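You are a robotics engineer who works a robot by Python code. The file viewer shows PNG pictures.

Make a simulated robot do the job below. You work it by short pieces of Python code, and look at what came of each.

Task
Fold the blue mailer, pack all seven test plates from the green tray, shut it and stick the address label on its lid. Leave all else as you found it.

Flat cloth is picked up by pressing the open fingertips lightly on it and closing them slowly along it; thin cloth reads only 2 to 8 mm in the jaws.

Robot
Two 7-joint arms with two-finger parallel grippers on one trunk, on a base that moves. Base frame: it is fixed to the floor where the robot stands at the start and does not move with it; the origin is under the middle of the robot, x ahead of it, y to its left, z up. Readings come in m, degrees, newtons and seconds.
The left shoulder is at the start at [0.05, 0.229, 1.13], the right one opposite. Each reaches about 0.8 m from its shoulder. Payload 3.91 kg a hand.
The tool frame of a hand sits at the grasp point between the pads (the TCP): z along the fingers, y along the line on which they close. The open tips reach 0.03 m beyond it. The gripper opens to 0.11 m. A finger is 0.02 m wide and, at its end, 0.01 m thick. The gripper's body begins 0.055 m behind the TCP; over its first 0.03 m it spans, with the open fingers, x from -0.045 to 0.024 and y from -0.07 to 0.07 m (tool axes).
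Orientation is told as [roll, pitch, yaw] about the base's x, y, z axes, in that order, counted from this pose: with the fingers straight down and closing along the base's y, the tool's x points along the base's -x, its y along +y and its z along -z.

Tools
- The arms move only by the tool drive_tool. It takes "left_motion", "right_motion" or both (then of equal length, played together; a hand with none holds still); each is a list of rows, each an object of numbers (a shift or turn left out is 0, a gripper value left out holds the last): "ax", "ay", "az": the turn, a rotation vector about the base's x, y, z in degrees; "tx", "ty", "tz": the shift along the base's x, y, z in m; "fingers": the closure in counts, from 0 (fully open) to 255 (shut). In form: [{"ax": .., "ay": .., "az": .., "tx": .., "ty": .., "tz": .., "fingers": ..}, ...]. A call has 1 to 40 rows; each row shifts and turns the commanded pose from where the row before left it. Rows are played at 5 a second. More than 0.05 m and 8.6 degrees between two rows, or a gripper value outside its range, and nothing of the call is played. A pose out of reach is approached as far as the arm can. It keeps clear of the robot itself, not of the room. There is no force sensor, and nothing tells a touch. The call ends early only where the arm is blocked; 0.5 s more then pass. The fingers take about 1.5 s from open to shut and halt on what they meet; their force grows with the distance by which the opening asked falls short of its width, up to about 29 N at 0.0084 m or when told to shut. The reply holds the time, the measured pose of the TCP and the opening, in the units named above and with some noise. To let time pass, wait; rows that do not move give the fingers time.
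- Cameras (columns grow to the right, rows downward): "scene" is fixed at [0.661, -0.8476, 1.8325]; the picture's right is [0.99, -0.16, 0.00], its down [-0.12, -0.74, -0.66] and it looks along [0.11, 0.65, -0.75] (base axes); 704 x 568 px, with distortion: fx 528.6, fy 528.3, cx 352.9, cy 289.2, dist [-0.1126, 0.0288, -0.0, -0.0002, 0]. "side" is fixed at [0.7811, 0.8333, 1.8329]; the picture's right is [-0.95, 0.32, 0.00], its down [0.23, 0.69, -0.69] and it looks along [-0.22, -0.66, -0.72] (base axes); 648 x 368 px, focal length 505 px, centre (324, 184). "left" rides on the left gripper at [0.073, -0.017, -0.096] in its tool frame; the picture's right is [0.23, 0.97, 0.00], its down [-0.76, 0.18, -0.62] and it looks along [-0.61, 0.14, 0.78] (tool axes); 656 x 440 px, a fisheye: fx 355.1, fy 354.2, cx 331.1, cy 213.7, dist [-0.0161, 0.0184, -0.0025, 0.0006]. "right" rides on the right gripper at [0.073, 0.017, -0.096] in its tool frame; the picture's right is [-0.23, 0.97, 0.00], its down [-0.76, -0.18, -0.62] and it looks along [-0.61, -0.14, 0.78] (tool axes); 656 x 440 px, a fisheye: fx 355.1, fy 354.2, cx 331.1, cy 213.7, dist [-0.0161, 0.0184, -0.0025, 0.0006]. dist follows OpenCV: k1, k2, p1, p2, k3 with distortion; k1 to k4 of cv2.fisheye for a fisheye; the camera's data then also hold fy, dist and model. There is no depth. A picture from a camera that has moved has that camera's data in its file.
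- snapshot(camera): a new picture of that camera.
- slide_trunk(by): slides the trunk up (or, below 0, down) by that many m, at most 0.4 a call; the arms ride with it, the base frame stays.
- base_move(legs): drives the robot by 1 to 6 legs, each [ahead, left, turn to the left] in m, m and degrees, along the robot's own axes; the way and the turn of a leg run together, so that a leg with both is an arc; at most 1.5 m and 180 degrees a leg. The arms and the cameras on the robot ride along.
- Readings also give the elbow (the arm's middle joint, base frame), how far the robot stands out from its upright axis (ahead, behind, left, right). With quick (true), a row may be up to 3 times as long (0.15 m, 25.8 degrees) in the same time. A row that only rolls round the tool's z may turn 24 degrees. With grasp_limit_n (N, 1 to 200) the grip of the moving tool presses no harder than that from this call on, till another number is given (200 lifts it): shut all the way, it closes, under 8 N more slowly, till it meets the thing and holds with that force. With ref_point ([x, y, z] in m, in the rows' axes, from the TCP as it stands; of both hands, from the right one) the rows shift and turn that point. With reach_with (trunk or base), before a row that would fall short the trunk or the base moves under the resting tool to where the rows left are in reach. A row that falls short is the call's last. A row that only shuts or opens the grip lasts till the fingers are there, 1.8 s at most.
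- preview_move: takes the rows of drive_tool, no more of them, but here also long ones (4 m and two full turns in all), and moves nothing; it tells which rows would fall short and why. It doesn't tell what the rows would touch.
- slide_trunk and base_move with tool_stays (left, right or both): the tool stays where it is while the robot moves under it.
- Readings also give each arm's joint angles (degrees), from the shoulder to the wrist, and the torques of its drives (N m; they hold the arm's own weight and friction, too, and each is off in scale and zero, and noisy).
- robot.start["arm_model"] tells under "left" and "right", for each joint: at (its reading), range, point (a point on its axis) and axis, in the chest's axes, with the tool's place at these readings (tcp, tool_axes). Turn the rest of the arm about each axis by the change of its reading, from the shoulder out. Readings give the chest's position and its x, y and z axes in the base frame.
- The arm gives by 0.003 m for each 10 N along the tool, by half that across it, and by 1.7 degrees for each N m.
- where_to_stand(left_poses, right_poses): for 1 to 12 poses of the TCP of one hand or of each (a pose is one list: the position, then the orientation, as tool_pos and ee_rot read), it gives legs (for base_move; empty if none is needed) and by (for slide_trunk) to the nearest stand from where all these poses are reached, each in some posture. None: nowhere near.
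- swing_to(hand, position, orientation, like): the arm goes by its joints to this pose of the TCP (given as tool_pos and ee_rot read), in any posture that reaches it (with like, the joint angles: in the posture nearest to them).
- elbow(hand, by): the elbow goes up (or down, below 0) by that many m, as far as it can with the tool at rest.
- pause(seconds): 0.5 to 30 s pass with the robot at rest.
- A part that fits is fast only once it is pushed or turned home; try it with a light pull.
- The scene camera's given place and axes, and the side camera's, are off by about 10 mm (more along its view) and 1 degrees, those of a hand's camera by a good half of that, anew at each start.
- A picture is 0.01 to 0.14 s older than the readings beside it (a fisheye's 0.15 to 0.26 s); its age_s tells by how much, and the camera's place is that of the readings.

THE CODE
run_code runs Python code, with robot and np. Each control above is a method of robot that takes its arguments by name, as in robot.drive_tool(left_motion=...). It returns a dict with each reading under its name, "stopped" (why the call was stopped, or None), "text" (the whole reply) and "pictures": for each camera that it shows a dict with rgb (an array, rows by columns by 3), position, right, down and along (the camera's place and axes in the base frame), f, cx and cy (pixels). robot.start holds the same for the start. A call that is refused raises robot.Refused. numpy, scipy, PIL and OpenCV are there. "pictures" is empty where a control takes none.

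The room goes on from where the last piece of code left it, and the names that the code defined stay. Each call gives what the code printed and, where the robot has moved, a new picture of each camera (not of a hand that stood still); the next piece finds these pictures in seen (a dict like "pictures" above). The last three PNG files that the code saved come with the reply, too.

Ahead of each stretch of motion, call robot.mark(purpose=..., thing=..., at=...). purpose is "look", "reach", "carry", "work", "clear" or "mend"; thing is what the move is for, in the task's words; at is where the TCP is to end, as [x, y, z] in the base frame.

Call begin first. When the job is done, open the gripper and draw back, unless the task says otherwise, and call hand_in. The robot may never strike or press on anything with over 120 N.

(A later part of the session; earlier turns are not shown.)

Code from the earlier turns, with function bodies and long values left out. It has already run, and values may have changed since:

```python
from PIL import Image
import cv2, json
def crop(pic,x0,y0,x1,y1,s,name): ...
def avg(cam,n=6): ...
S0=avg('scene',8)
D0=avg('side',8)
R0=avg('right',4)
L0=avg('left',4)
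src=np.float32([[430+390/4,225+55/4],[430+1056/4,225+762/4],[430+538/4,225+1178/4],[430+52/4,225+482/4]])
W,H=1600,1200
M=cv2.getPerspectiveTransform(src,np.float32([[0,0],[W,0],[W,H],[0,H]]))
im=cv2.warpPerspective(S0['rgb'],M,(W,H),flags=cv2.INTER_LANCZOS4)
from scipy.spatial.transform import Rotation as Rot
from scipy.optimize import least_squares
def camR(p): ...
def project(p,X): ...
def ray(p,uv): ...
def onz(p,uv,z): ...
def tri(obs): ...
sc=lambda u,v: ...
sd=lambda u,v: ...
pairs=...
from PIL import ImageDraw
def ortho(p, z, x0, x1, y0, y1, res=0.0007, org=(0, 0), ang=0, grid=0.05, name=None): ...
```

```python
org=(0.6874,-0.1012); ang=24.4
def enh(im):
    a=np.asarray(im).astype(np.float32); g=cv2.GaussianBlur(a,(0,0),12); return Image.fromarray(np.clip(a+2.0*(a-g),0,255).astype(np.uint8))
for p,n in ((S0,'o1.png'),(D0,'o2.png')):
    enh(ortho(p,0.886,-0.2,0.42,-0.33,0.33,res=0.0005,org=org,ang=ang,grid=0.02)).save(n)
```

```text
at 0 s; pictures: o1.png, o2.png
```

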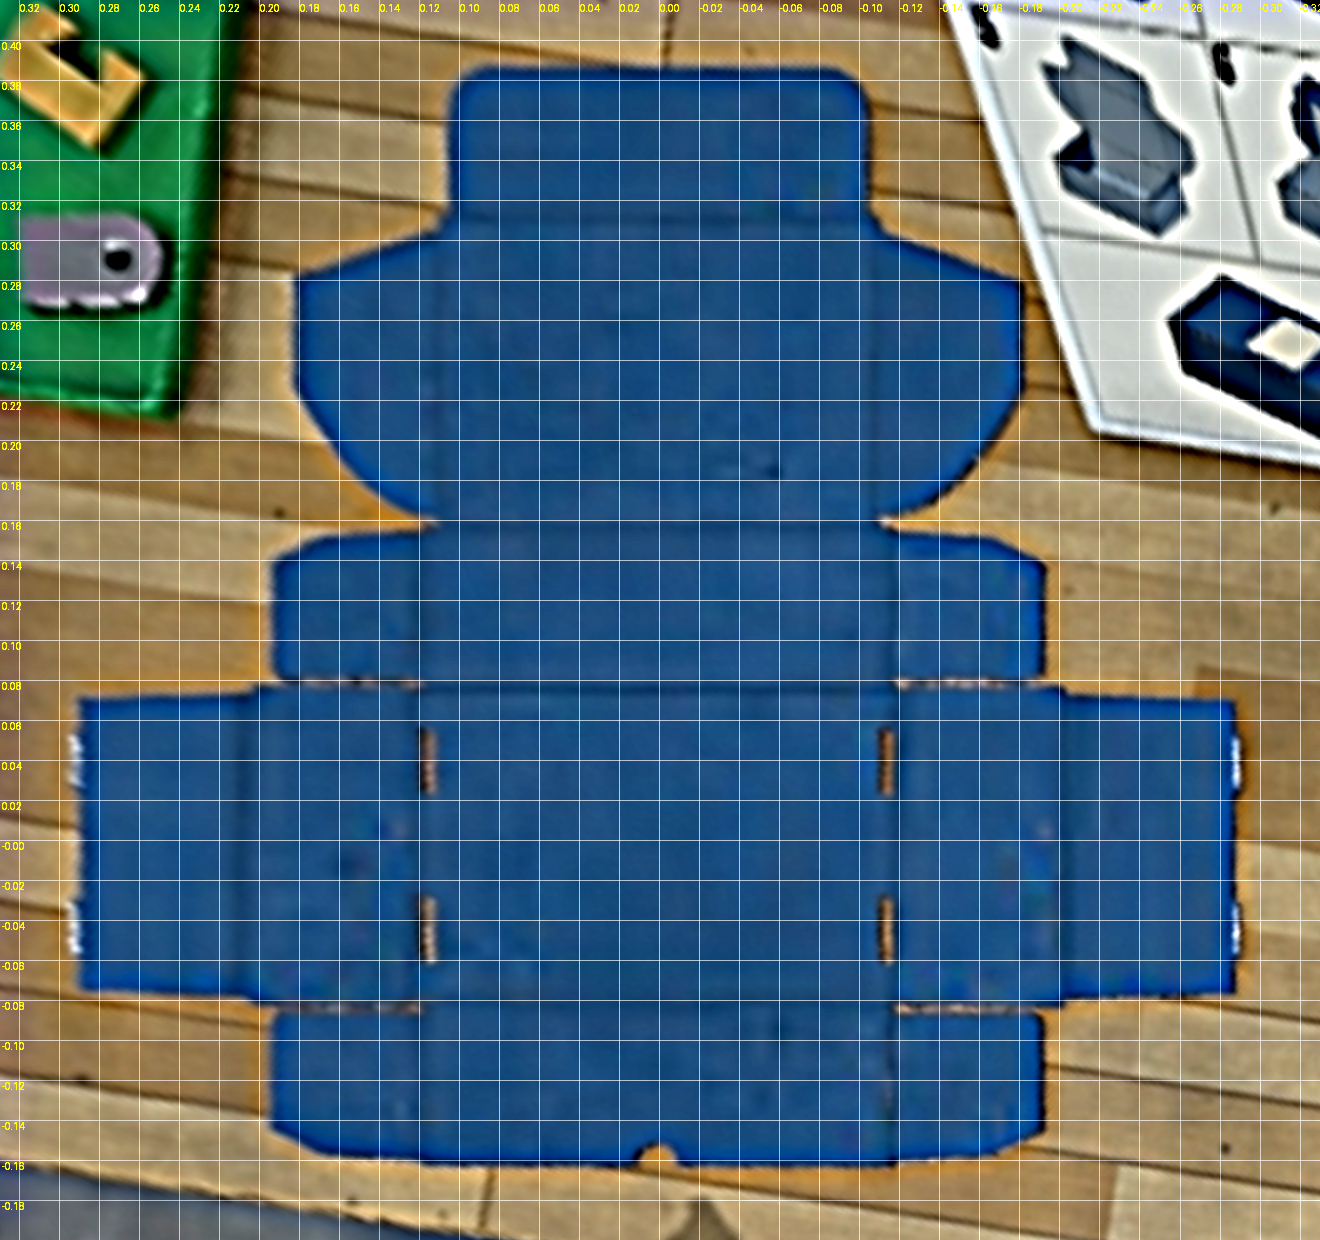

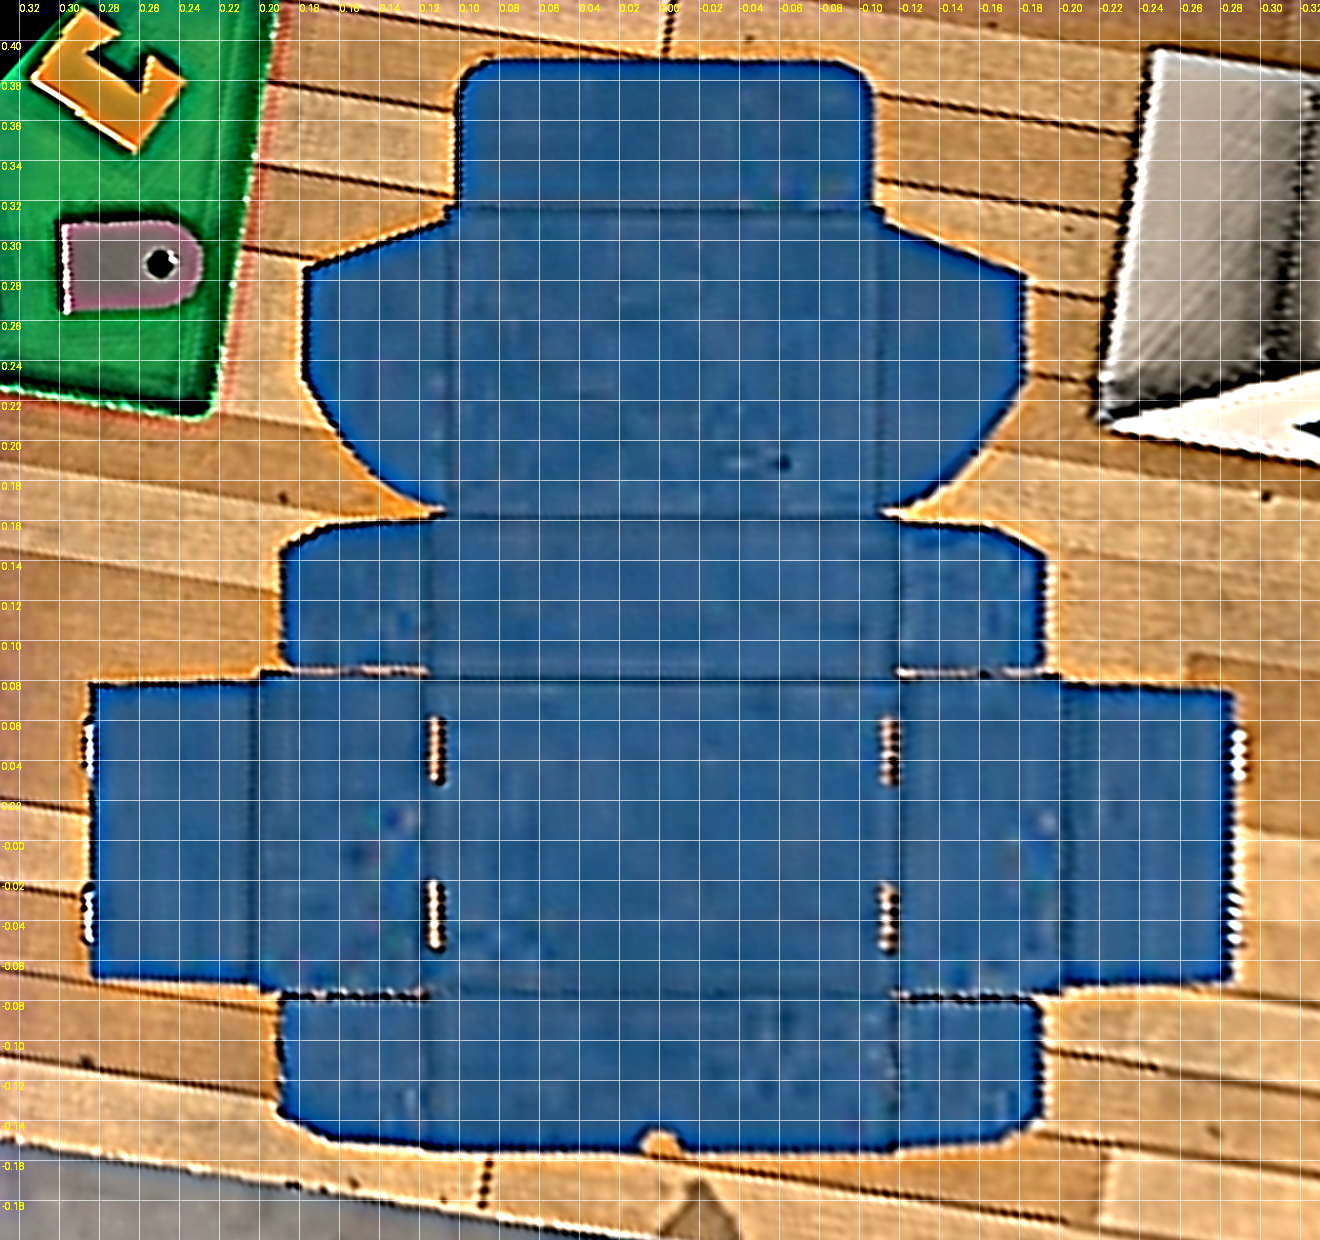

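```python
def mark_pts(p,pts,x0,y0,x1,y1,s,name,lines=None):
    im=Image.fromarray(p['rgb']).crop((x0,y0,x1,y1)).resize((int((x1-x0)*s),int((y1-y0)*s)),Image.BICUBIC)
    d=ImageDraw.Draw(im)
    f=lambda X:(project(p,X)+0.5-np.array([x0,y0]))*s
    if pts is not None and len(pts):
        for u,v in f(pts): d.ellipse([u-2,v-2,u+2,v+2],outline=(255,0,0))
    for L in (lines or []):
        d.line([tuple(q) for q in f(L)],fill=(255,255,0),width=1)
    if name: im.save(name)
    return im
lines=[[(x,0,z) for z in np.linspace(0,1.3,14)] for x in (0,0.1,0.2)]
pts=[(x,0,z) for z in np.linspace(0,1.3,14) for x in (0,0.1,0.2)]
mark_pts(S0,pts,0,0,260,568,2.5,'a.png',lines)
mark_pts(D0,pts,300,0,648,368,3.5,'b.png',lines)
```

```text
at 0 s; pictures: a.png, b.png
```

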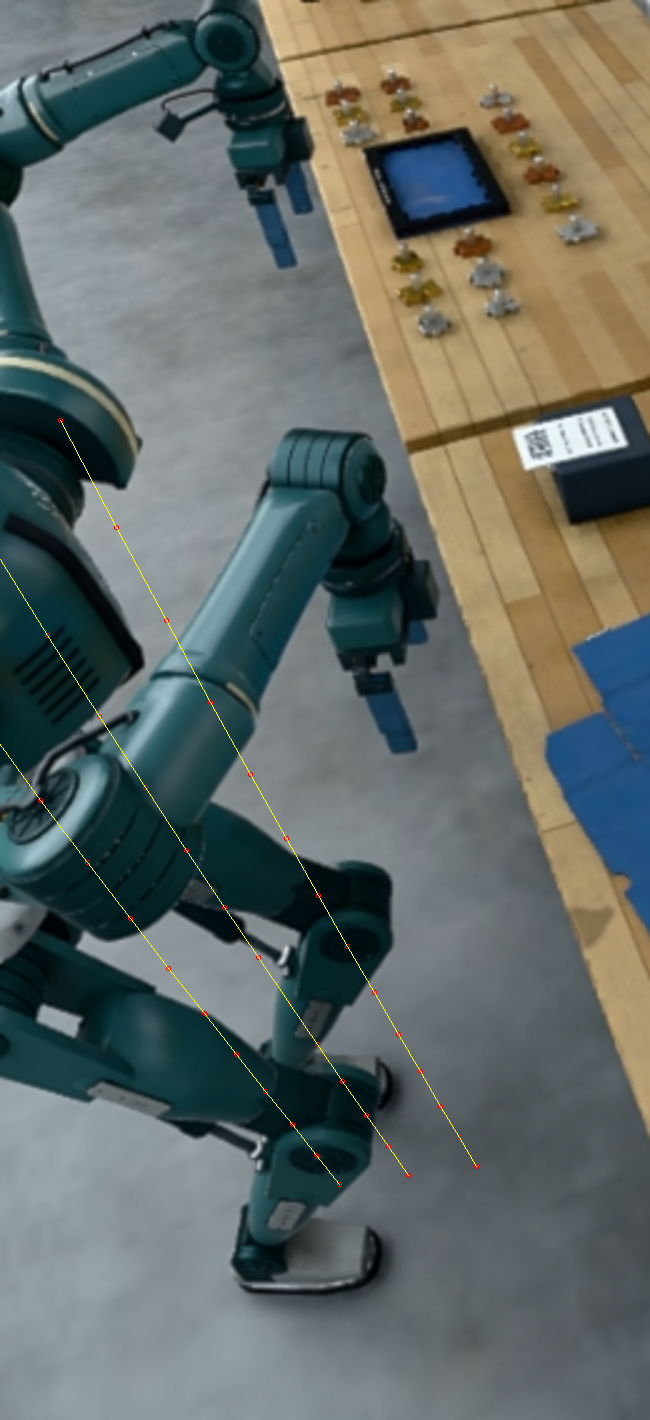

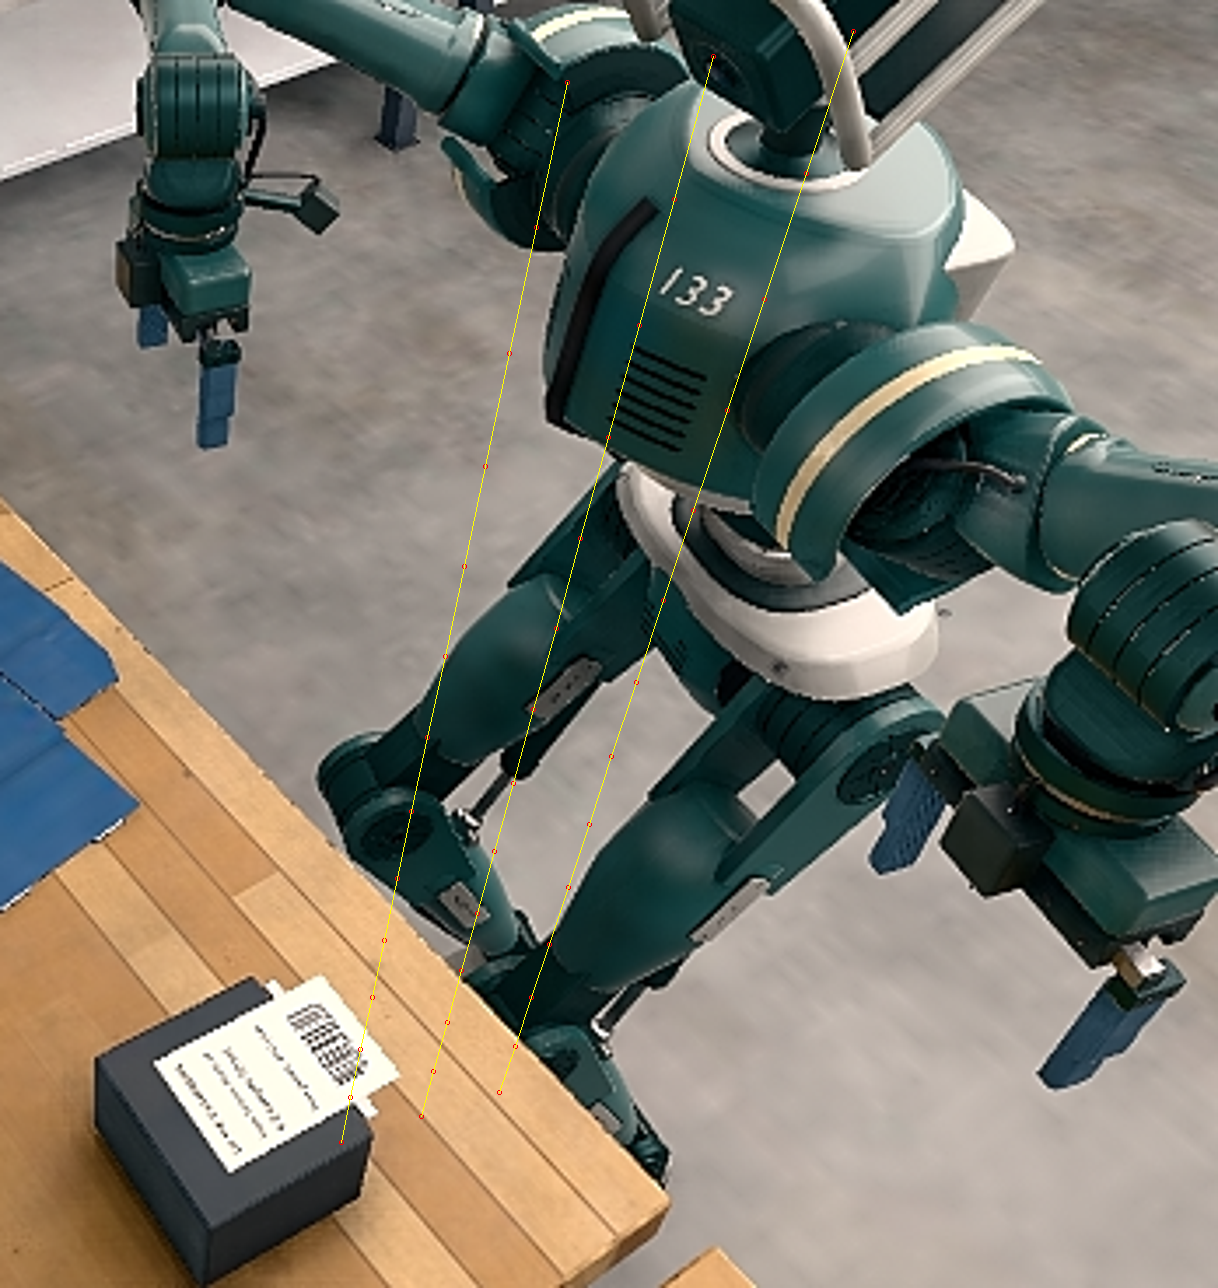

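```python
R0tool=np.diag([-1.,1.,-1.])
def Rof(rpy): return Rot.from_euler('xyz',rpy,degrees=True).as_matrix()@R0tool
def rpyof(R): return Rot.from_matrix(R@R0tool).as_euler('xyz',degrees=True)
st=robot.start
def pose(r,h): return np.array(r[h+'_tool_pos'],float),Rof(r[h+'_ee_rot'])
def box_lines(lo,hi):
    c=np.array([[x,y,z] for x in (lo[0],hi[0]) for y in (lo[1],hi[1]) for z in (lo[2],hi[2])])
    E=[(0,1),(2,3),(4,5),(6,7),(0,2),(1,3),(4,6),(5,7),(0,4),(1,5),(2,6),(3,7)]
    return [np.linspace(c[a],c[b],8) for a,b in E]
def finger_lines(p,R,gap):
    L=box_lines((-.01,gap/2,-.04),(.01,gap/2+.01,.03))+box_lines((-.01,-gap/2-.01,-.04),(.01,-gap/2,.03))
    return [l@R.T+p for l in L]
for h,pic in (('right',R0),('left',L0)):
    p,R=pose(st,h)
    print(h,(pic['position']-p)@R, camR(pic)@R)
    mark_pts(pic,None,40,90,620,360,2.8,h+'.png',finger_lines(p,R,0.11))
a=mark_pts(S0,None,120,230,200,320,8,None,finger_lines(*pose(st,'right'),0.11))
b=mark_pts(D0,None,320,50,400,140,8,None,finger_lines(*pose(st,'right'),0.11))
c=mark_pts(S0,None,70,30,150,120,8,None,finger_lines(*pose(st,'left'),0.11))
d=mark_pts(D0,None,540,205,648,320,6.2,None,finger_lines(*pose(st,'left'),0.11))
def tile(ims,cols,name):
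    w=max(i.width for i in ims); h=max(i.height for i in ims); rows=(len(ims)+cols-1)//cols
    o=Image.new('RGB',(w*cols,h*rows))
    for k,i in enumerate(ims): o.paste(i,((k%cols)*w,(k//cols)*h))
    o.save(name); return o
tile([a,b,c,d],2,'t.png')
```

```text
right [ 0.0745  0.0166 -0.0978] [[-0.2226  0.9749  0.0005]
 [-0.7626 -0.1738 -0.623 ]
 [-0.6073 -0.1391  0.7822]]
left [ 0.0731 -0.017  -0.096 ] [[ 0.2267  0.9739  0.0009]
 [-0.7624  0.1781 -0.6222]
 [-0.606   0.1404  0.7829]]
at 0 s; pictures: right.png, left.png, t.png
```

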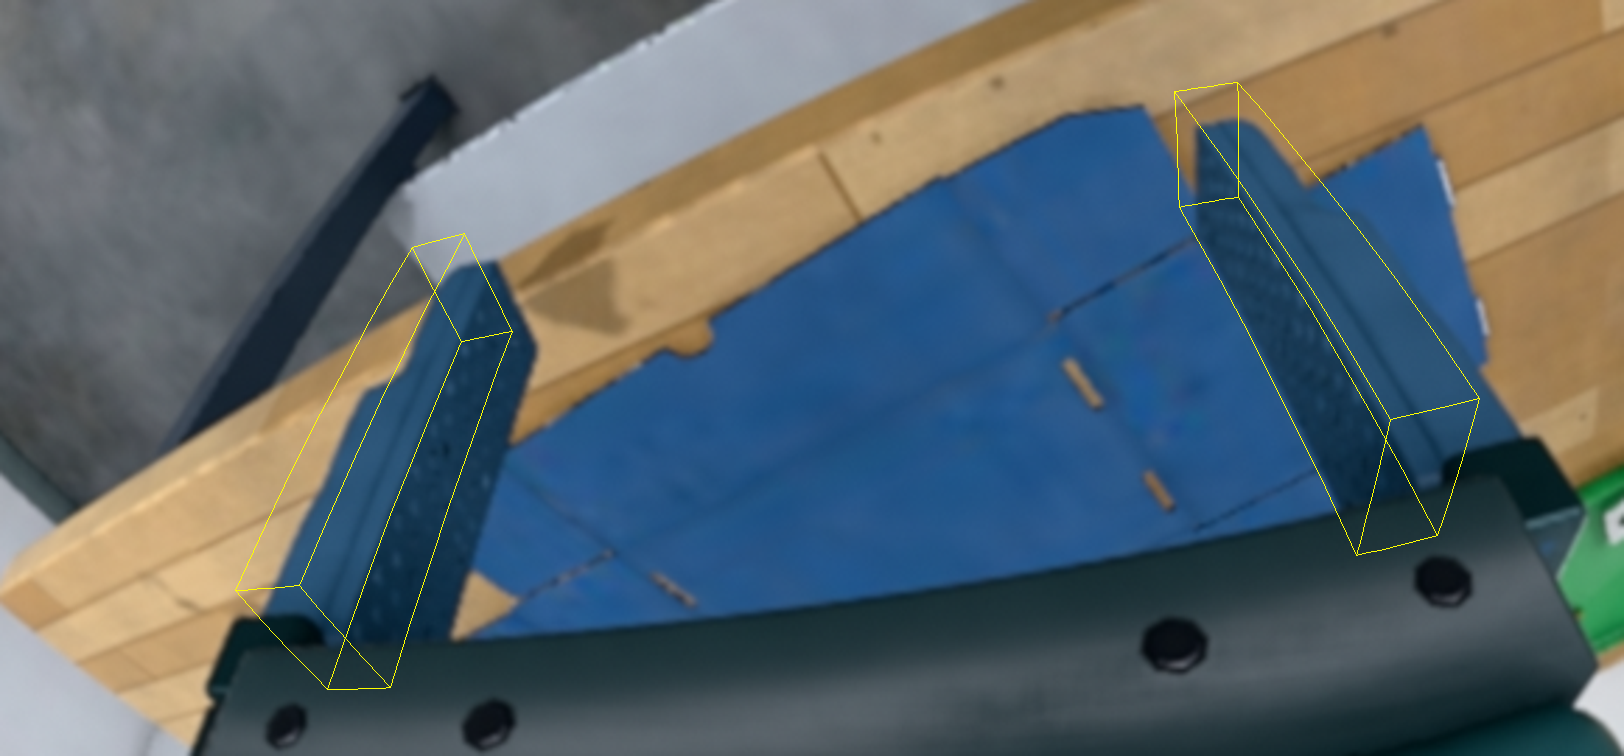

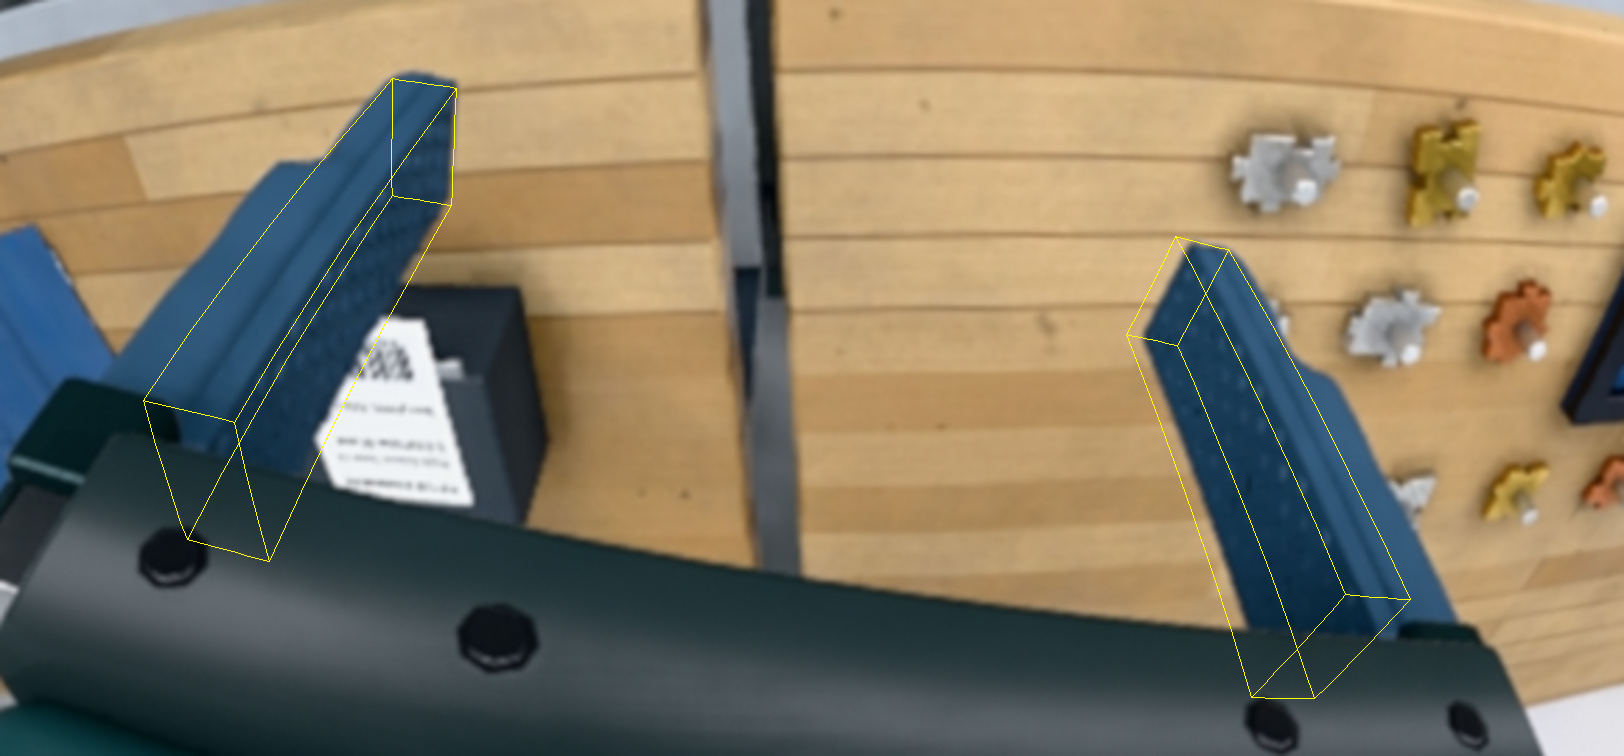

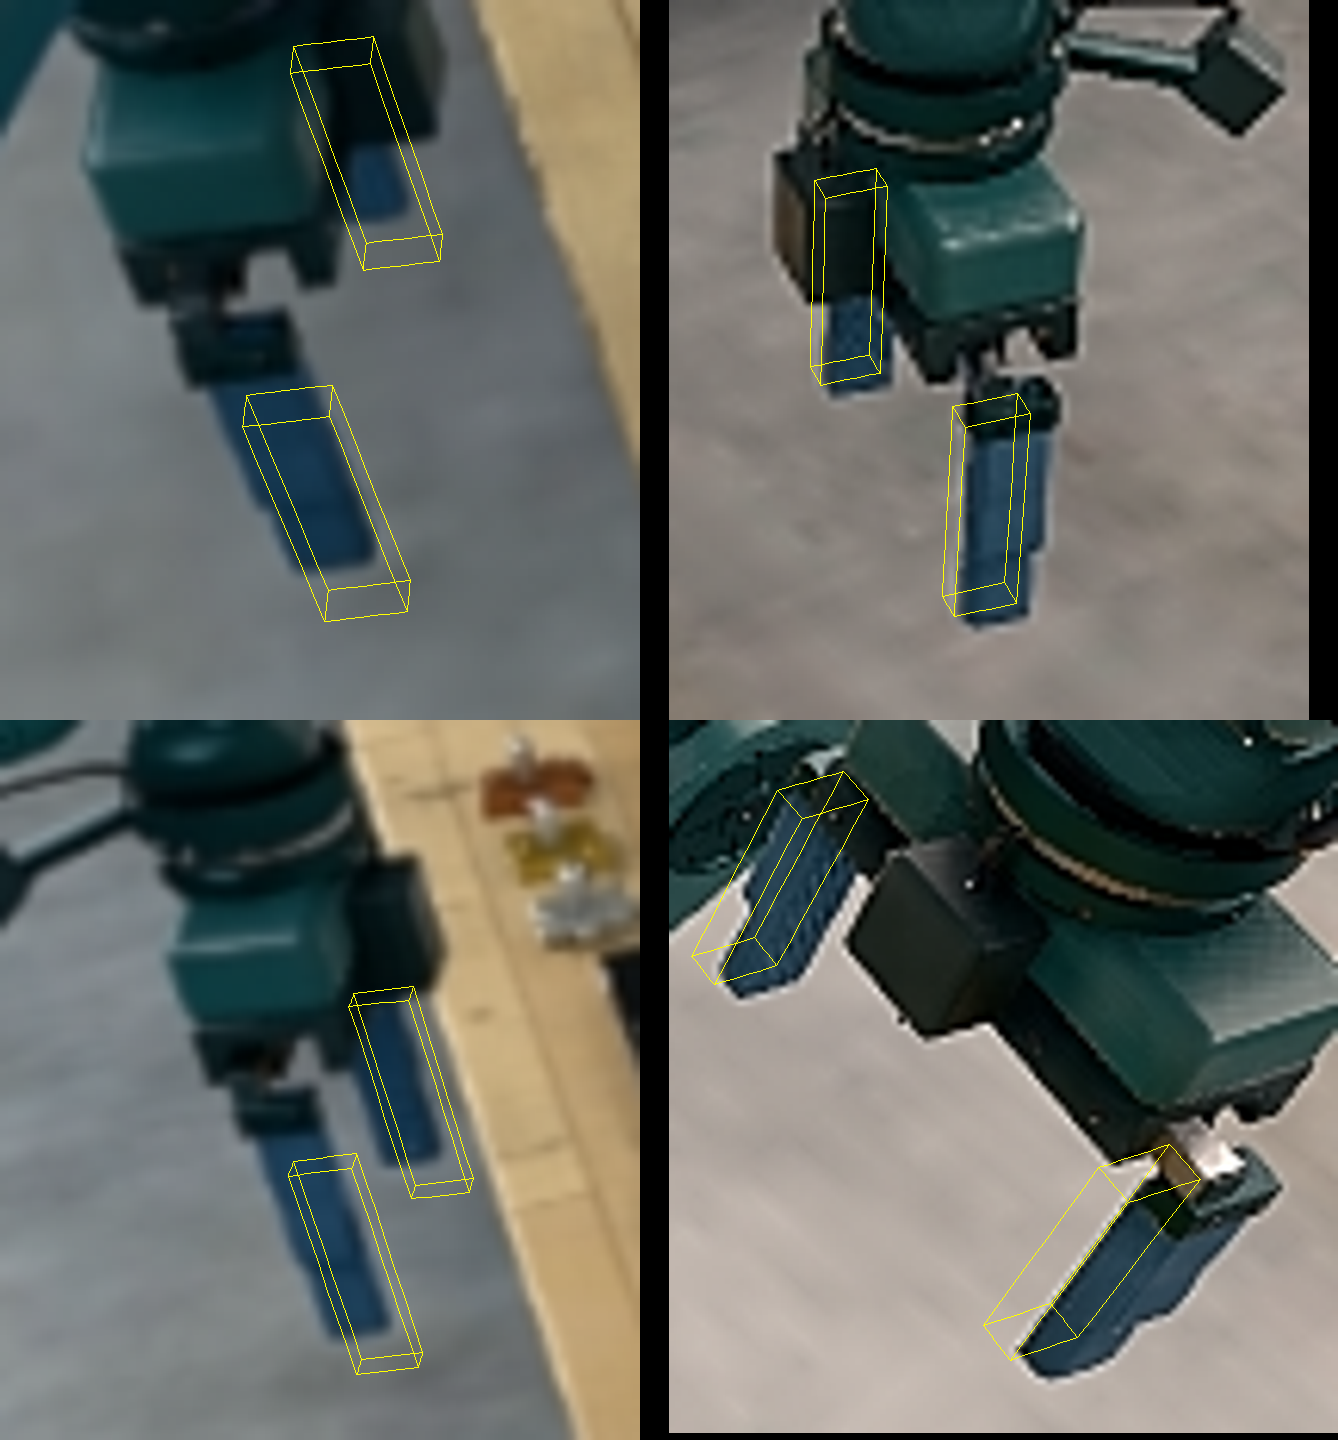

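```python
rs=[robot.snapshot(camera='right') for i in range(10)]
print(rs[0].keys())
ps=np.array([r['pictures']['right']['position'] for r in rs]); print(ps); print(ps.std(0))
al=np.array([r['pictures']['right']['along'] for r in rs]); print(al.std(0))
print([m for m in dir(robot) if not m.startswith('_')])
r=robot.preview_move(right_motion=[{'tx':0.01}]); print(r.keys(), r['text'])
```

```text
dict_keys(['stopped', 'text', 'taken', 'pictures'])
[[ 0.3325 -0.074   1.1843]
 [ 0.3325 -0.074   1.1843]
 [ 0.3325 -0.074   1.1843]
 [ 0.3325 -0.074   1.1843]
 [ 0.3325 -0.074   1.1843]
 [ 0.3325 -0.074   1.1843]
 [ 0.3325 -0.074   1.1843]
 [ 0.3325 -0.074   1.1843]
 [ 0.3325 -0.074   1.1843]
 [ 0.3325 -0.074   1.1843]]
[0. 0. 0.]
[0. 0. 0.]
['Refused', 'start']
dict_keys(['stopped', 'text', 'every row is in reach', 'pictures']) every row is in reach
at 0 s; pictures: scene, side
```

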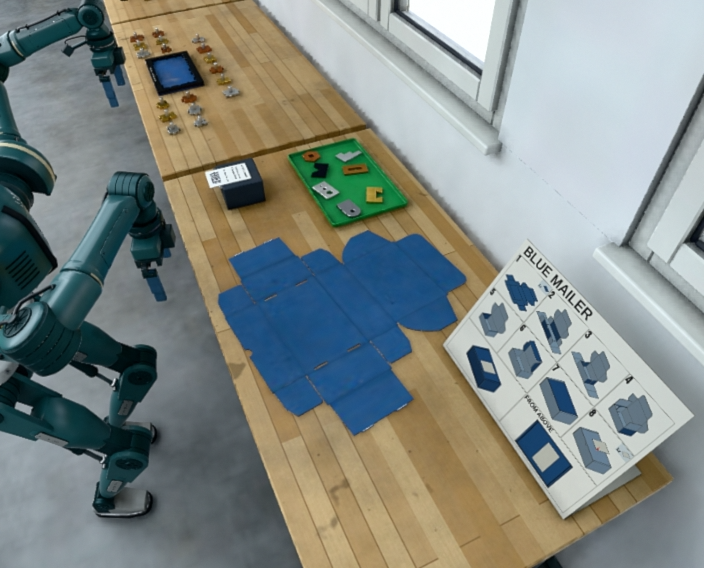

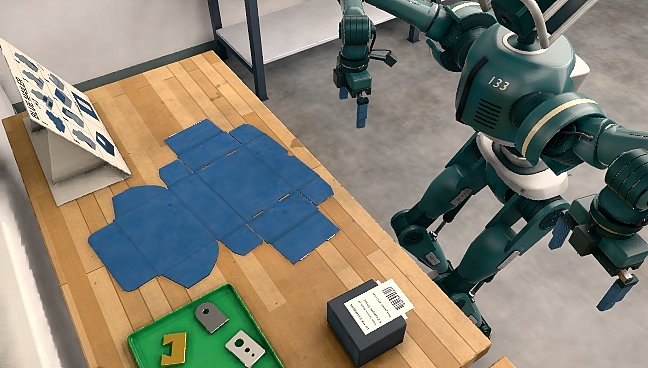

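```python
CAL={k:np.zeros(6) for k in ('scene','side','left','right')}   # in camera axes: shift(m), rotvec(rad)
def corr(p,name,cal=None):
    c=(cal or CAL)[name]; q=dict(p); Rm=camR(p)
    U,_,Vt=np.linalg.svd(Rm); Rm=U@Vt
    q['position']=np.asarray(p['position'])+c[:3]@Rm
    R2=Rot.from_rotvec(c[3:]).as_matrix().T@Rm
    q['right'],q['down'],q['along']=R2; return q
def patch(p,x,y,z,half,res=0.0005):
    g=np.arange(-half,half+1e-9,res); XX,YY=np.meshgrid(x+g,y+g,indexing='ij')
    uv=project(p,np.stack([XX.ravel(),YY.ravel(),np.full(XX.size,z)],1)).reshape(len(g),len(g),2).astype(np.float32)
    H,W=p['rgb'].shape[:2]
    if uv[...,0].min()<0 or uv[...,1].min()<0 or uv[...,0].max()>W-1 or uv[...,1].max()>H-1: return None
    a=cv2.remap(p['rgb'],uv[...,0],uv[...,1],cv2.INTER_CUBIC).astype(np.float32)
    a=a@np.array([0.5,0.45,0.05],np.float32)
    return cv2.GaussianBlur(a,(0,0),2.0)
def match(pa,pb,x,y,z,half=0.016,srch=0.014,res=0.0005):
    A=patch(pa,x,y,z,half,res); B=patch(pb,x,y,z,half+srch,res)
    if A is None or B is None: return None
    m=cv2.matchTemplate(B,A,cv2.TM_CCOEFF_NORMED); i,j=np.unravel_index(m.argmax(),m.shape)
    if i in(0,m.shape[0]-1) or j in(0,m.shape[1]-1): return None
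    di=0.5*(m[i-1,j]-m[i+1,j])/(m[i-1,j]-2*m[i,j]+m[i+1,j]); dj=0.5*(m[i,j-1]-m[i,j+1])/(m[i,j-1]-2*m[i,j]+m[i,j+1])
    c=(m.shape[0]-1)/2
    return np.array([x+(i+di-c)*res,y+(j+dj-c)*res,z]),m[i,j]
def B2W(uvz,org=org,ang=ang,z0=0.0):
    a=np.atleast_2d(np.asarray(uvz,float)); c,s=np.cos(np.radians(ang)),np.sin(np.radians(ang))
    return np.stack([org[0]+c*a[:,0]-s*a[:,1],org[1]+s*a[:,0]+c*a[:,1],z0+(a[:,2] if a.shape[1]>2 else 0*a[:,0])],1)
lm=[]
for s in (1,-1):
    for u,v in [(-0.07,.284),(0.076,.284),(-.14,.19),(-.078,.195),(.082,.195),(.145,.188),(.165,.125),(.285,.18),(.313,.11),(.383,.1),(.045,.113),(-.038,.113),(-.077,.125),(.083,.125)]:
        lm.append(list(B2W([u,s*v])[0][:2])+[1])
lm.append(list(B2W([-.15,0])[0][:2])+[1])
for x,y in [(0.52,-0.205),(0.492,-0.095),(0.47,0.212),(0.685,0.275),(1.06,0.06),(1.13,0.08),(0.61,-0.38),(0.59,-0.485),(0.57,-0.55),(0.87,-0.31),(0.985,-0.595),(0.665,-0.755),(0.345,0.515),(0.65,-0.68),(0.82,-0.635)]: lm.append([x,y,0])
lm=np.array(lm)
views={'scene':S0,'side':D0,'right':R0,'left':L0}
OBS=[]  # (landmark idx, camname, pic, uv)
for k,(x,y,b) in enumerate(lm):
    row=[]
    for n in ('scene','right','left'):
        m=match(D0,views[n],x,y,0.886)
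        if m and m[1]>0.88:
            OBS.append((k,n,views[n],project(views[n],m[0])[0])); row.append((n,((m[0][:2]-[x,y])*1000).round(1).tolist(),round(float(m[1]),2)))
    if row: OBS.append((k,'side',D0,project(D0,[x,y,0.886])[0]))
    print(k,lm[k].round(3),row)
```

```text
0 [0.506 0.129 1.   ] [('scene', [-7.9, 1.3], 0.98), ('left', [-11.6, -5.4], 0.98)]
1 [0.639 0.189 1.   ] [('scene', [-8.6, 0.3], 0.97), ('left', [6.7, 11.1], 0.91)]
2 [0.481 0.014 1.   ] [('scene', [-8.1, 0.1], 0.98), ('right', [2.1, -13.3], 0.99)]
3 [0.536 0.044 1.   ] [('scene', [-8.0, -0.7], 0.95), ('left', [-13.0, -4.0], 0.93)]
4 [0.682 0.11  1.   ] [('scene', [-8.2, 0.3], 0.96)]
5 [0.742 0.13  1.   ] [('scene', [-7.6, 0.6], 0.98)]
6 [0.786 0.081 1.   ] [('scene', [-7.1, -0.1], 0.96)]
7 [0.873 0.18  1.   ] [('scene', [-6.9, 1.0], 0.95)]
8 [0.927 0.128 1.   ] [('scene', [-6.2, 0.3], 0.96)]
9 [0.995 0.148 1.   ] [('scene', [-5.5, 0.2], 0.97)]
10 [0.682 0.02  1.   ] []
11 [ 0.606 -0.014  1.   ] []
12 [ 0.566 -0.019  1.   ] []
13 [0.711 0.047 1.   ] []
14 [ 0.741 -0.389  1.   ] [('scene', [-5.2, -5.5], 0.98)]
15 [ 0.874 -0.328  1.   ] [('scene', [-3.8, -5.4], 0.98)]
16 [ 0.638 -0.332  1.   ] [('scene', [-5.6, -4.6], 0.98)]
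17 [ 0.697 -0.311  1.   ] [('scene', [-5.3, -4.7], 0.97), ('right', [-2.9, -9.1], 0.96)]
18 [ 0.843 -0.245  1.   ] [('scene', [-5.1, -3.5], 0.98)]
19 [ 0.897 -0.213  1.   ] [('scene', [-4.7, -2.7], 0.98)]
20 [ 0.889 -0.147  1.   ] [('scene', [-5.4, -0.9], 0.96)]
21 [ 1.021 -0.147  1.   ] []
22 [ 1.018 -0.072  1.   ] [('scene', [-5.2, -1.4], 0.98)]
23 [ 1.078 -0.034  1.   ] [('scene', [-4.6, -1.4], 0.99)]
24 [ 0.775 -0.186  1.   ] []
25 [ 0.699 -0.22   1.   ] []
26 [ 0.669 -0.247  1.   ] []
27 [ 0.815 -0.181  1.   ] []
28 [ 0.551 -0.163  1.   ] [('scene', [-7.4, -3.0], 0.99), ('right', [-0.9, -9.6], 0.99)]
29 [ 0.52  -0.205  0.   ] [('scene', [-7.4, -4.9], 0.94)]
30 [ 0.492 -0.095  0.   ] []
31 [0.47  0.212 0.   ] [('scene', [-9.1, -1.1], 0.91), ('left', [-10.8, -7.5], 0.94)]
32 [0.685 0.275 0.   ] [('scene', [-8.5, 0.1], 0.95)]
33 [1.06 0.06 0.  ] [('scene', [-4.1, -1.4], 0.96)]
34 [1.13 0.08 0.  ] [('scene', [-5.1, -1.6], 0.91)]
35 [ 0.61 -0.38  0.  ] [('scene', [-5.2, -7.4], 0.98)]
36 [ 0.59  -0.485  0.   ] [('scene', [-7.5, -10.1], 0.99)]
37 [ 0.57 -0.55  0.  ] []
38 [ 0.87 -0.31  0.  ] [('scene', [-3.5, -6.6], 0.99)]
39 [ 0.985 -0.595  0.   ] []
40 [ 0.665 -0.755  0.   ] []
41 [0.345 0.515 0.   ] []
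42 [ 0.65 -0.68  0.  ] []
43 [ 0.82  -0.635  0.   ] []
at 0 s; pictures: none, as the robot has not moved
```

```python
FIX=[] # (camname,pic,X,uv,sigma)
def addfix(n,pic,r,h,tl,uv,sig):
    p,R=pose(r,h); FIX.append((n,pic,p+R@np.array(tl),np.array(uv),sig))
# hand cameras: use tool pose implied by the picture's own nominal place
TC={}
for h,s in (('right',1),('left',-1)):
    pic=views[h]; p,R=pose(st,h); TC[h]=((pic['position']-p)@R, camR(pic)@R)
for tl,uv in (((.01,.055,.03),(467.2,134.9)),((-.01,.055,.03),(467.2,173.2)),((.01,-.055,.03),(217.2,182.9)),((-.01,-.055,.03),(231.5,214.6))): addfix('right',R0,st,'right',tl,uv,1.5)
for tl,uv in (((.01,.055,.03),(464.9,177.0)),((-.01,.055,.03),(448.4,209.1)),((.01,-.055,.03),(202.3,118.5)),((-.01,-.055,.03),(199.8,160.0))): addfix('left',L0,st,'left',tl,uv,1.5)
addfix('scene',S0,st,'right',(0,-.064,.029),(161.75,300.4),0.7); addfix('scene',S0,st,'right',(0,.055,.03),(167.4,256.6),0.7)
addfix('scene',S0,st,'left',(0,-.064,.029),(114.5,106.1),0.7); addfix('scene',S0,st,'left',(0,.055,.03),(121.1,84.6),0.7)
addfix('side',D0,st,'right',(0,.064,.029),(360.75,127.5),0.7); addfix('side',D0,st,'right',(0,-.055,.03),(343.4,98.4),0.7)
addfix('side',D0,st,'left',(0,-.055,.03),(555.8,248.0),0.7); addfix('side',D0,st,'left',(0,.064,.029),(605,309.3),1.2)
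OBS=[o for o in OBS if not (o[0]==1 and o[1]=='left')]
NAMES=['scene','side','left','right']; TH=0.002; ZPRIOR=[0.886,0.05]
def BA(verbose=True):
    global ZT,LMX
    ids=sorted(set(o[0] for o in OBS)); ix={k:i for i,k in enumerate(ids)}
    groups={}
    for o in OBS: groups.setdefault((o[1],id(o[2])),[]).append(o)
    def res(x):
        cal={n:x[6*i:6*i+6] for i,n in enumerate(NAMES)}; zt=x[24]; XY=x[25:].reshape(-1,2); out=[]
        for (n,_),os in groups.items():
            q=corr(os[0][2],n,cal); X=np.array([[*XY[ix[o[0]]],zt+TH*lm[o[0]][2]] for o in os])
            out.append(((project(q,X)-np.array([o[3] for o in os]))/(0.35 if n in('scene','side') else 1.0)).ravel())
        for n,pic,X,uv,sig in FIX: out.append((project(corr(pic,n,cal),X)[0]-uv)/sig)
        for n in NAMES:
            k=1 if n in('scene','side') else 0.55
            out.append(cal[n]/(k*np.array([.007,.007,.012,.012,.012,.012])))
        out.append([(zt-ZPRIOR[0])/ZPRIOR[1]])
        return np.concatenate(out)
    x0=np.concatenate([np.concatenate([CAL[n] for n in NAMES]),[0.886],lm[ids,:2].ravel()])
    s=least_squares(res,x0,loss='soft_l1',x_scale=0.01)
    for i,n in enumerate(NAMES): CAL[n]=s.x[6*i:6*i+6].copy()
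    ZT=s.x[24]; LMX={k:s.x[25:].reshape(-1,2)[ix[k]] for k in ids}
    cov=np.linalg.inv(s.jac.T@s.jac)
    if verbose:
        for n in NAMES: print(n,(CAL[n][:3]*1000).round(1),np.degrees(CAL[n][3:]).round(2))
        print('ZT',ZT,np.sqrt(cov[24,24]),'rms',np.sqrt(np.mean(s.fun**2)),'xy sd',np.sqrt(np.diag(cov)[25:29]))
        print('fix',[ (f[0],(project(corr(f[1],f[0]),f[2])[0]-f[3]).round(1).tolist()) for f in FIX])
    return s
s=BA()
```

```text
scene [ 2.3 10.5 -2.7] [-0.12  0.27  0.11]
side [ 0.5 -2.2  8.4] [ 0.16 -0.16  0.14]
left [-0.7 -0.5  4. ] [-0.11 -0.13 -0.44]
right [-4.3 -4.  -3.5] [-0.06  0.03 -0.11]
ZT 0.8783773312835091 0.0012092830890281948 rms 0.4691145250064344 xy sd [0.001  0.0012 0.0012 0.0014]
fix [('right', [-0.9, -0.8]), ('right', [-0.3, 0.5]), ('right', [-0.5, -1.0]), ('right', [1.6, 1.2]), ('left', [0.6, -2.7]), ('left', [-1.4, 1.1]), ('left', [-0.0, -0.6]), ('left', [0.5, 1.1]), ('scene', [0.1, -0.7]), ('scene', [-1.1, 0.3]), ('scene', [-0.1, -0.3]), ('scene', [-0.1, -0.0]), ('side', [-0.5, -0.5]), ('side', [-0.1, 0.2]), ('side', [-0.1, 0.6]), ('side', [-0.2, -0.5])]
at 0 s; pictures: none, as the robot has not moved
```

```python
# blank model: panels as polygons in flat coordinates (u,v), with hinge chain
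def mirror(P): return [(u,-v) for u,v in P]
D=dict(bu=0.0795,bv=0.1205,fw=0.080,bw=0.081,lid=0.1525,tk=0.0765,ev=0.117,lv=0.108,ow=0.0805,rd=0.006,iw=0.0795)
def panels(D=D):
    bu,bv=D['bu'],D['bv']; uf=-bu-D['fw']; ub=bu+D['bw']; ul=ub+D['lid']; ut=ul+D['tk']; ev=D['ev']; lv=D['lv']
    v1=bv+D['ow']; v2=v1+D['rd']; v3=v2+D['iw']
    Pn={}
    Pn['base']=(None,None,None,[(-bu,-bv),(-bu,bv),(bu,bv),(bu,-bv)])
    Pn['front']=('base',(-bu,0),(0,1),[(-bu,-ev),(-bu,ev),(uf,ev),(uf,.011),(uf+.011,0),(uf,-.011),(uf,-ev)])
    Pn['back']=('base',(bu,0),(0,-1),[(bu,-ev),(bu,ev),(ub,ev),(ub,-ev)])
    Pn['lid']=('back',(ub,0),(0,-1),[(ub,-lv),(ub,lv),(ul,lv),(ul,-lv)])
    Pn['tuck']=('lid',(ul,0),(0,-1),[(ul,-.104),(ul,.104),(ut-.016,.104),(ut-.005,.099),(ut,.088),(ut,-.088),(ut-.005,-.099),(ut-.016,-.104)])
    for n,s in (('L',1),('R',-1)):
        m=(lambda P:P) if s>0 else mirror
        Pn['fe'+n]=('front',(0,s*ev),(s,0),m([(-bu-.003,ev),(-bu-.003,.189),(-bu-.006,.193),(uf+.018,.193),(uf+.006,.168),(uf+.002,ev)]))
        Pn['be'+n]=('back',(0,s*ev),(s,0),m([(bu+.003,ev),(bu+.003,.189),(bu+.006,.193),(ub-.019,.193),(ub-.007,.168),(ub-.003,ev)]))
        Pn['du'+n]=('lid',(0,s*lv),(s,0),m([(ub+.002,lv),(ub+.006,.125),(ub+.016,.142),(ub+.033,.160),(ub+.068,.182),(ul-.030,.182),(ul-.006,lv)]))
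        Pn['out'+n]=('base',(0,s*bv),(s,0),m([(-bu+.001,bv),(-bu+.001,v1),(bu-.001,v1),(bu-.001,bv)]))
        Pn['rid'+n]=('out'+n,(0,s*v1),(s,0),m([(-.0755,v1),(-.0755,v2),(.0755,v2),(.0755,v1)]))
        Pn['in'+n]=('rid'+n,(0,s*v2),(s,0),m([(-.0755,v2),(-.0725,v3),(.0725,v3),(.0755,v2)]))
    return Pn
def frames(A,Pn):
    T={}
    for n,(par,pt,ax,_) in Pn.items():
        if par is None: T[n]=np.eye(4); continue
        Rm=Rot.from_rotvec(np.radians(A.get(n,0))*np.array([ax[0],ax[1],0.])).as_matrix(); o=np.array([pt[0],pt[1],0.])
        M=np.eye(4); M[:3,:3]=Rm; M[:3,3]=o-Rm@o; T[n]=T[par]@M
    return T
def BT(B,dz=0.001):
    M=np.eye(4); M[:3,:3]=Rot.from_euler('z',B[2],degrees=True).as_matrix(); M[:3,3]=[B[0],B[1],ZT+dz]; return M
def polys(B,A={},D=D,dz=0.001):
    Pn=panels(D); T=frames(A,Pn); M=BT(B,dz); out={}
    for n,(_,_,_,P) in Pn.items():
        Q=np.array([[u,v,0,1] for u,v in P]); out[n]=(Q@(M@T[n]).T)[:,:3]
    return out
def wire(B,A={},only=None,D=D):
    L=[]
    for n,Q in polys(B,A,D).items():
        if only and n not in only: continue
        L.append(np.concatenate([np.linspace(Q[i],Q[(i+1)%len(Q)],8) for i in range(len(Q))]))
    return L
a=LMX[0];b=LMX[1];c=LMX[14];d=LMX[15]
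cen=(a+b+c+d)/4; w=((a+b)-(c+d))/2; th=np.degrees(np.arctan2(w[1],w[0]))-90
print(cen,th,np.linalg.norm(w))
B=[cen[0]-0.003*np.cos(np.radians(th)),cen[1]-0.003*np.sin(np.radians(th)),th]
def ortho_w(p,B,A,x0,x1,y0,y1,res,name,z=None):
    im=ortho(p,ZT+0.002 if z is None else z,x0,x1,y0,y1,res=res,org=B[:2],ang=B[2],grid=0); d=ImageDraw.Draw(im)
    for L in wire([0,0,0],A): d.line([((y1-q[1])/res,(x1-q[0])/res) for q in L],fill=(255,255,0))
    if name: im.save(name)
    return im
ortho_w(corr(S0,'scene'),B,{},-0.2,0.42,-0.33,0.33,0.0005,'o1.png'); ortho_w(corr(D0,'side'),B,{},-0.2,0.42,-0.33,0.33,0.0005,'o2.png')
ortho_w(corr(R0,'right'),B,{},-0.22,0.1,-0.2,0.33,0.0004,'o3.png')
```

```text
[ 0.6897 -0.1155] 24.271008856856938 0.5734869992006665
at 0 s; pictures: o1.png, o2.png, o3.png
```

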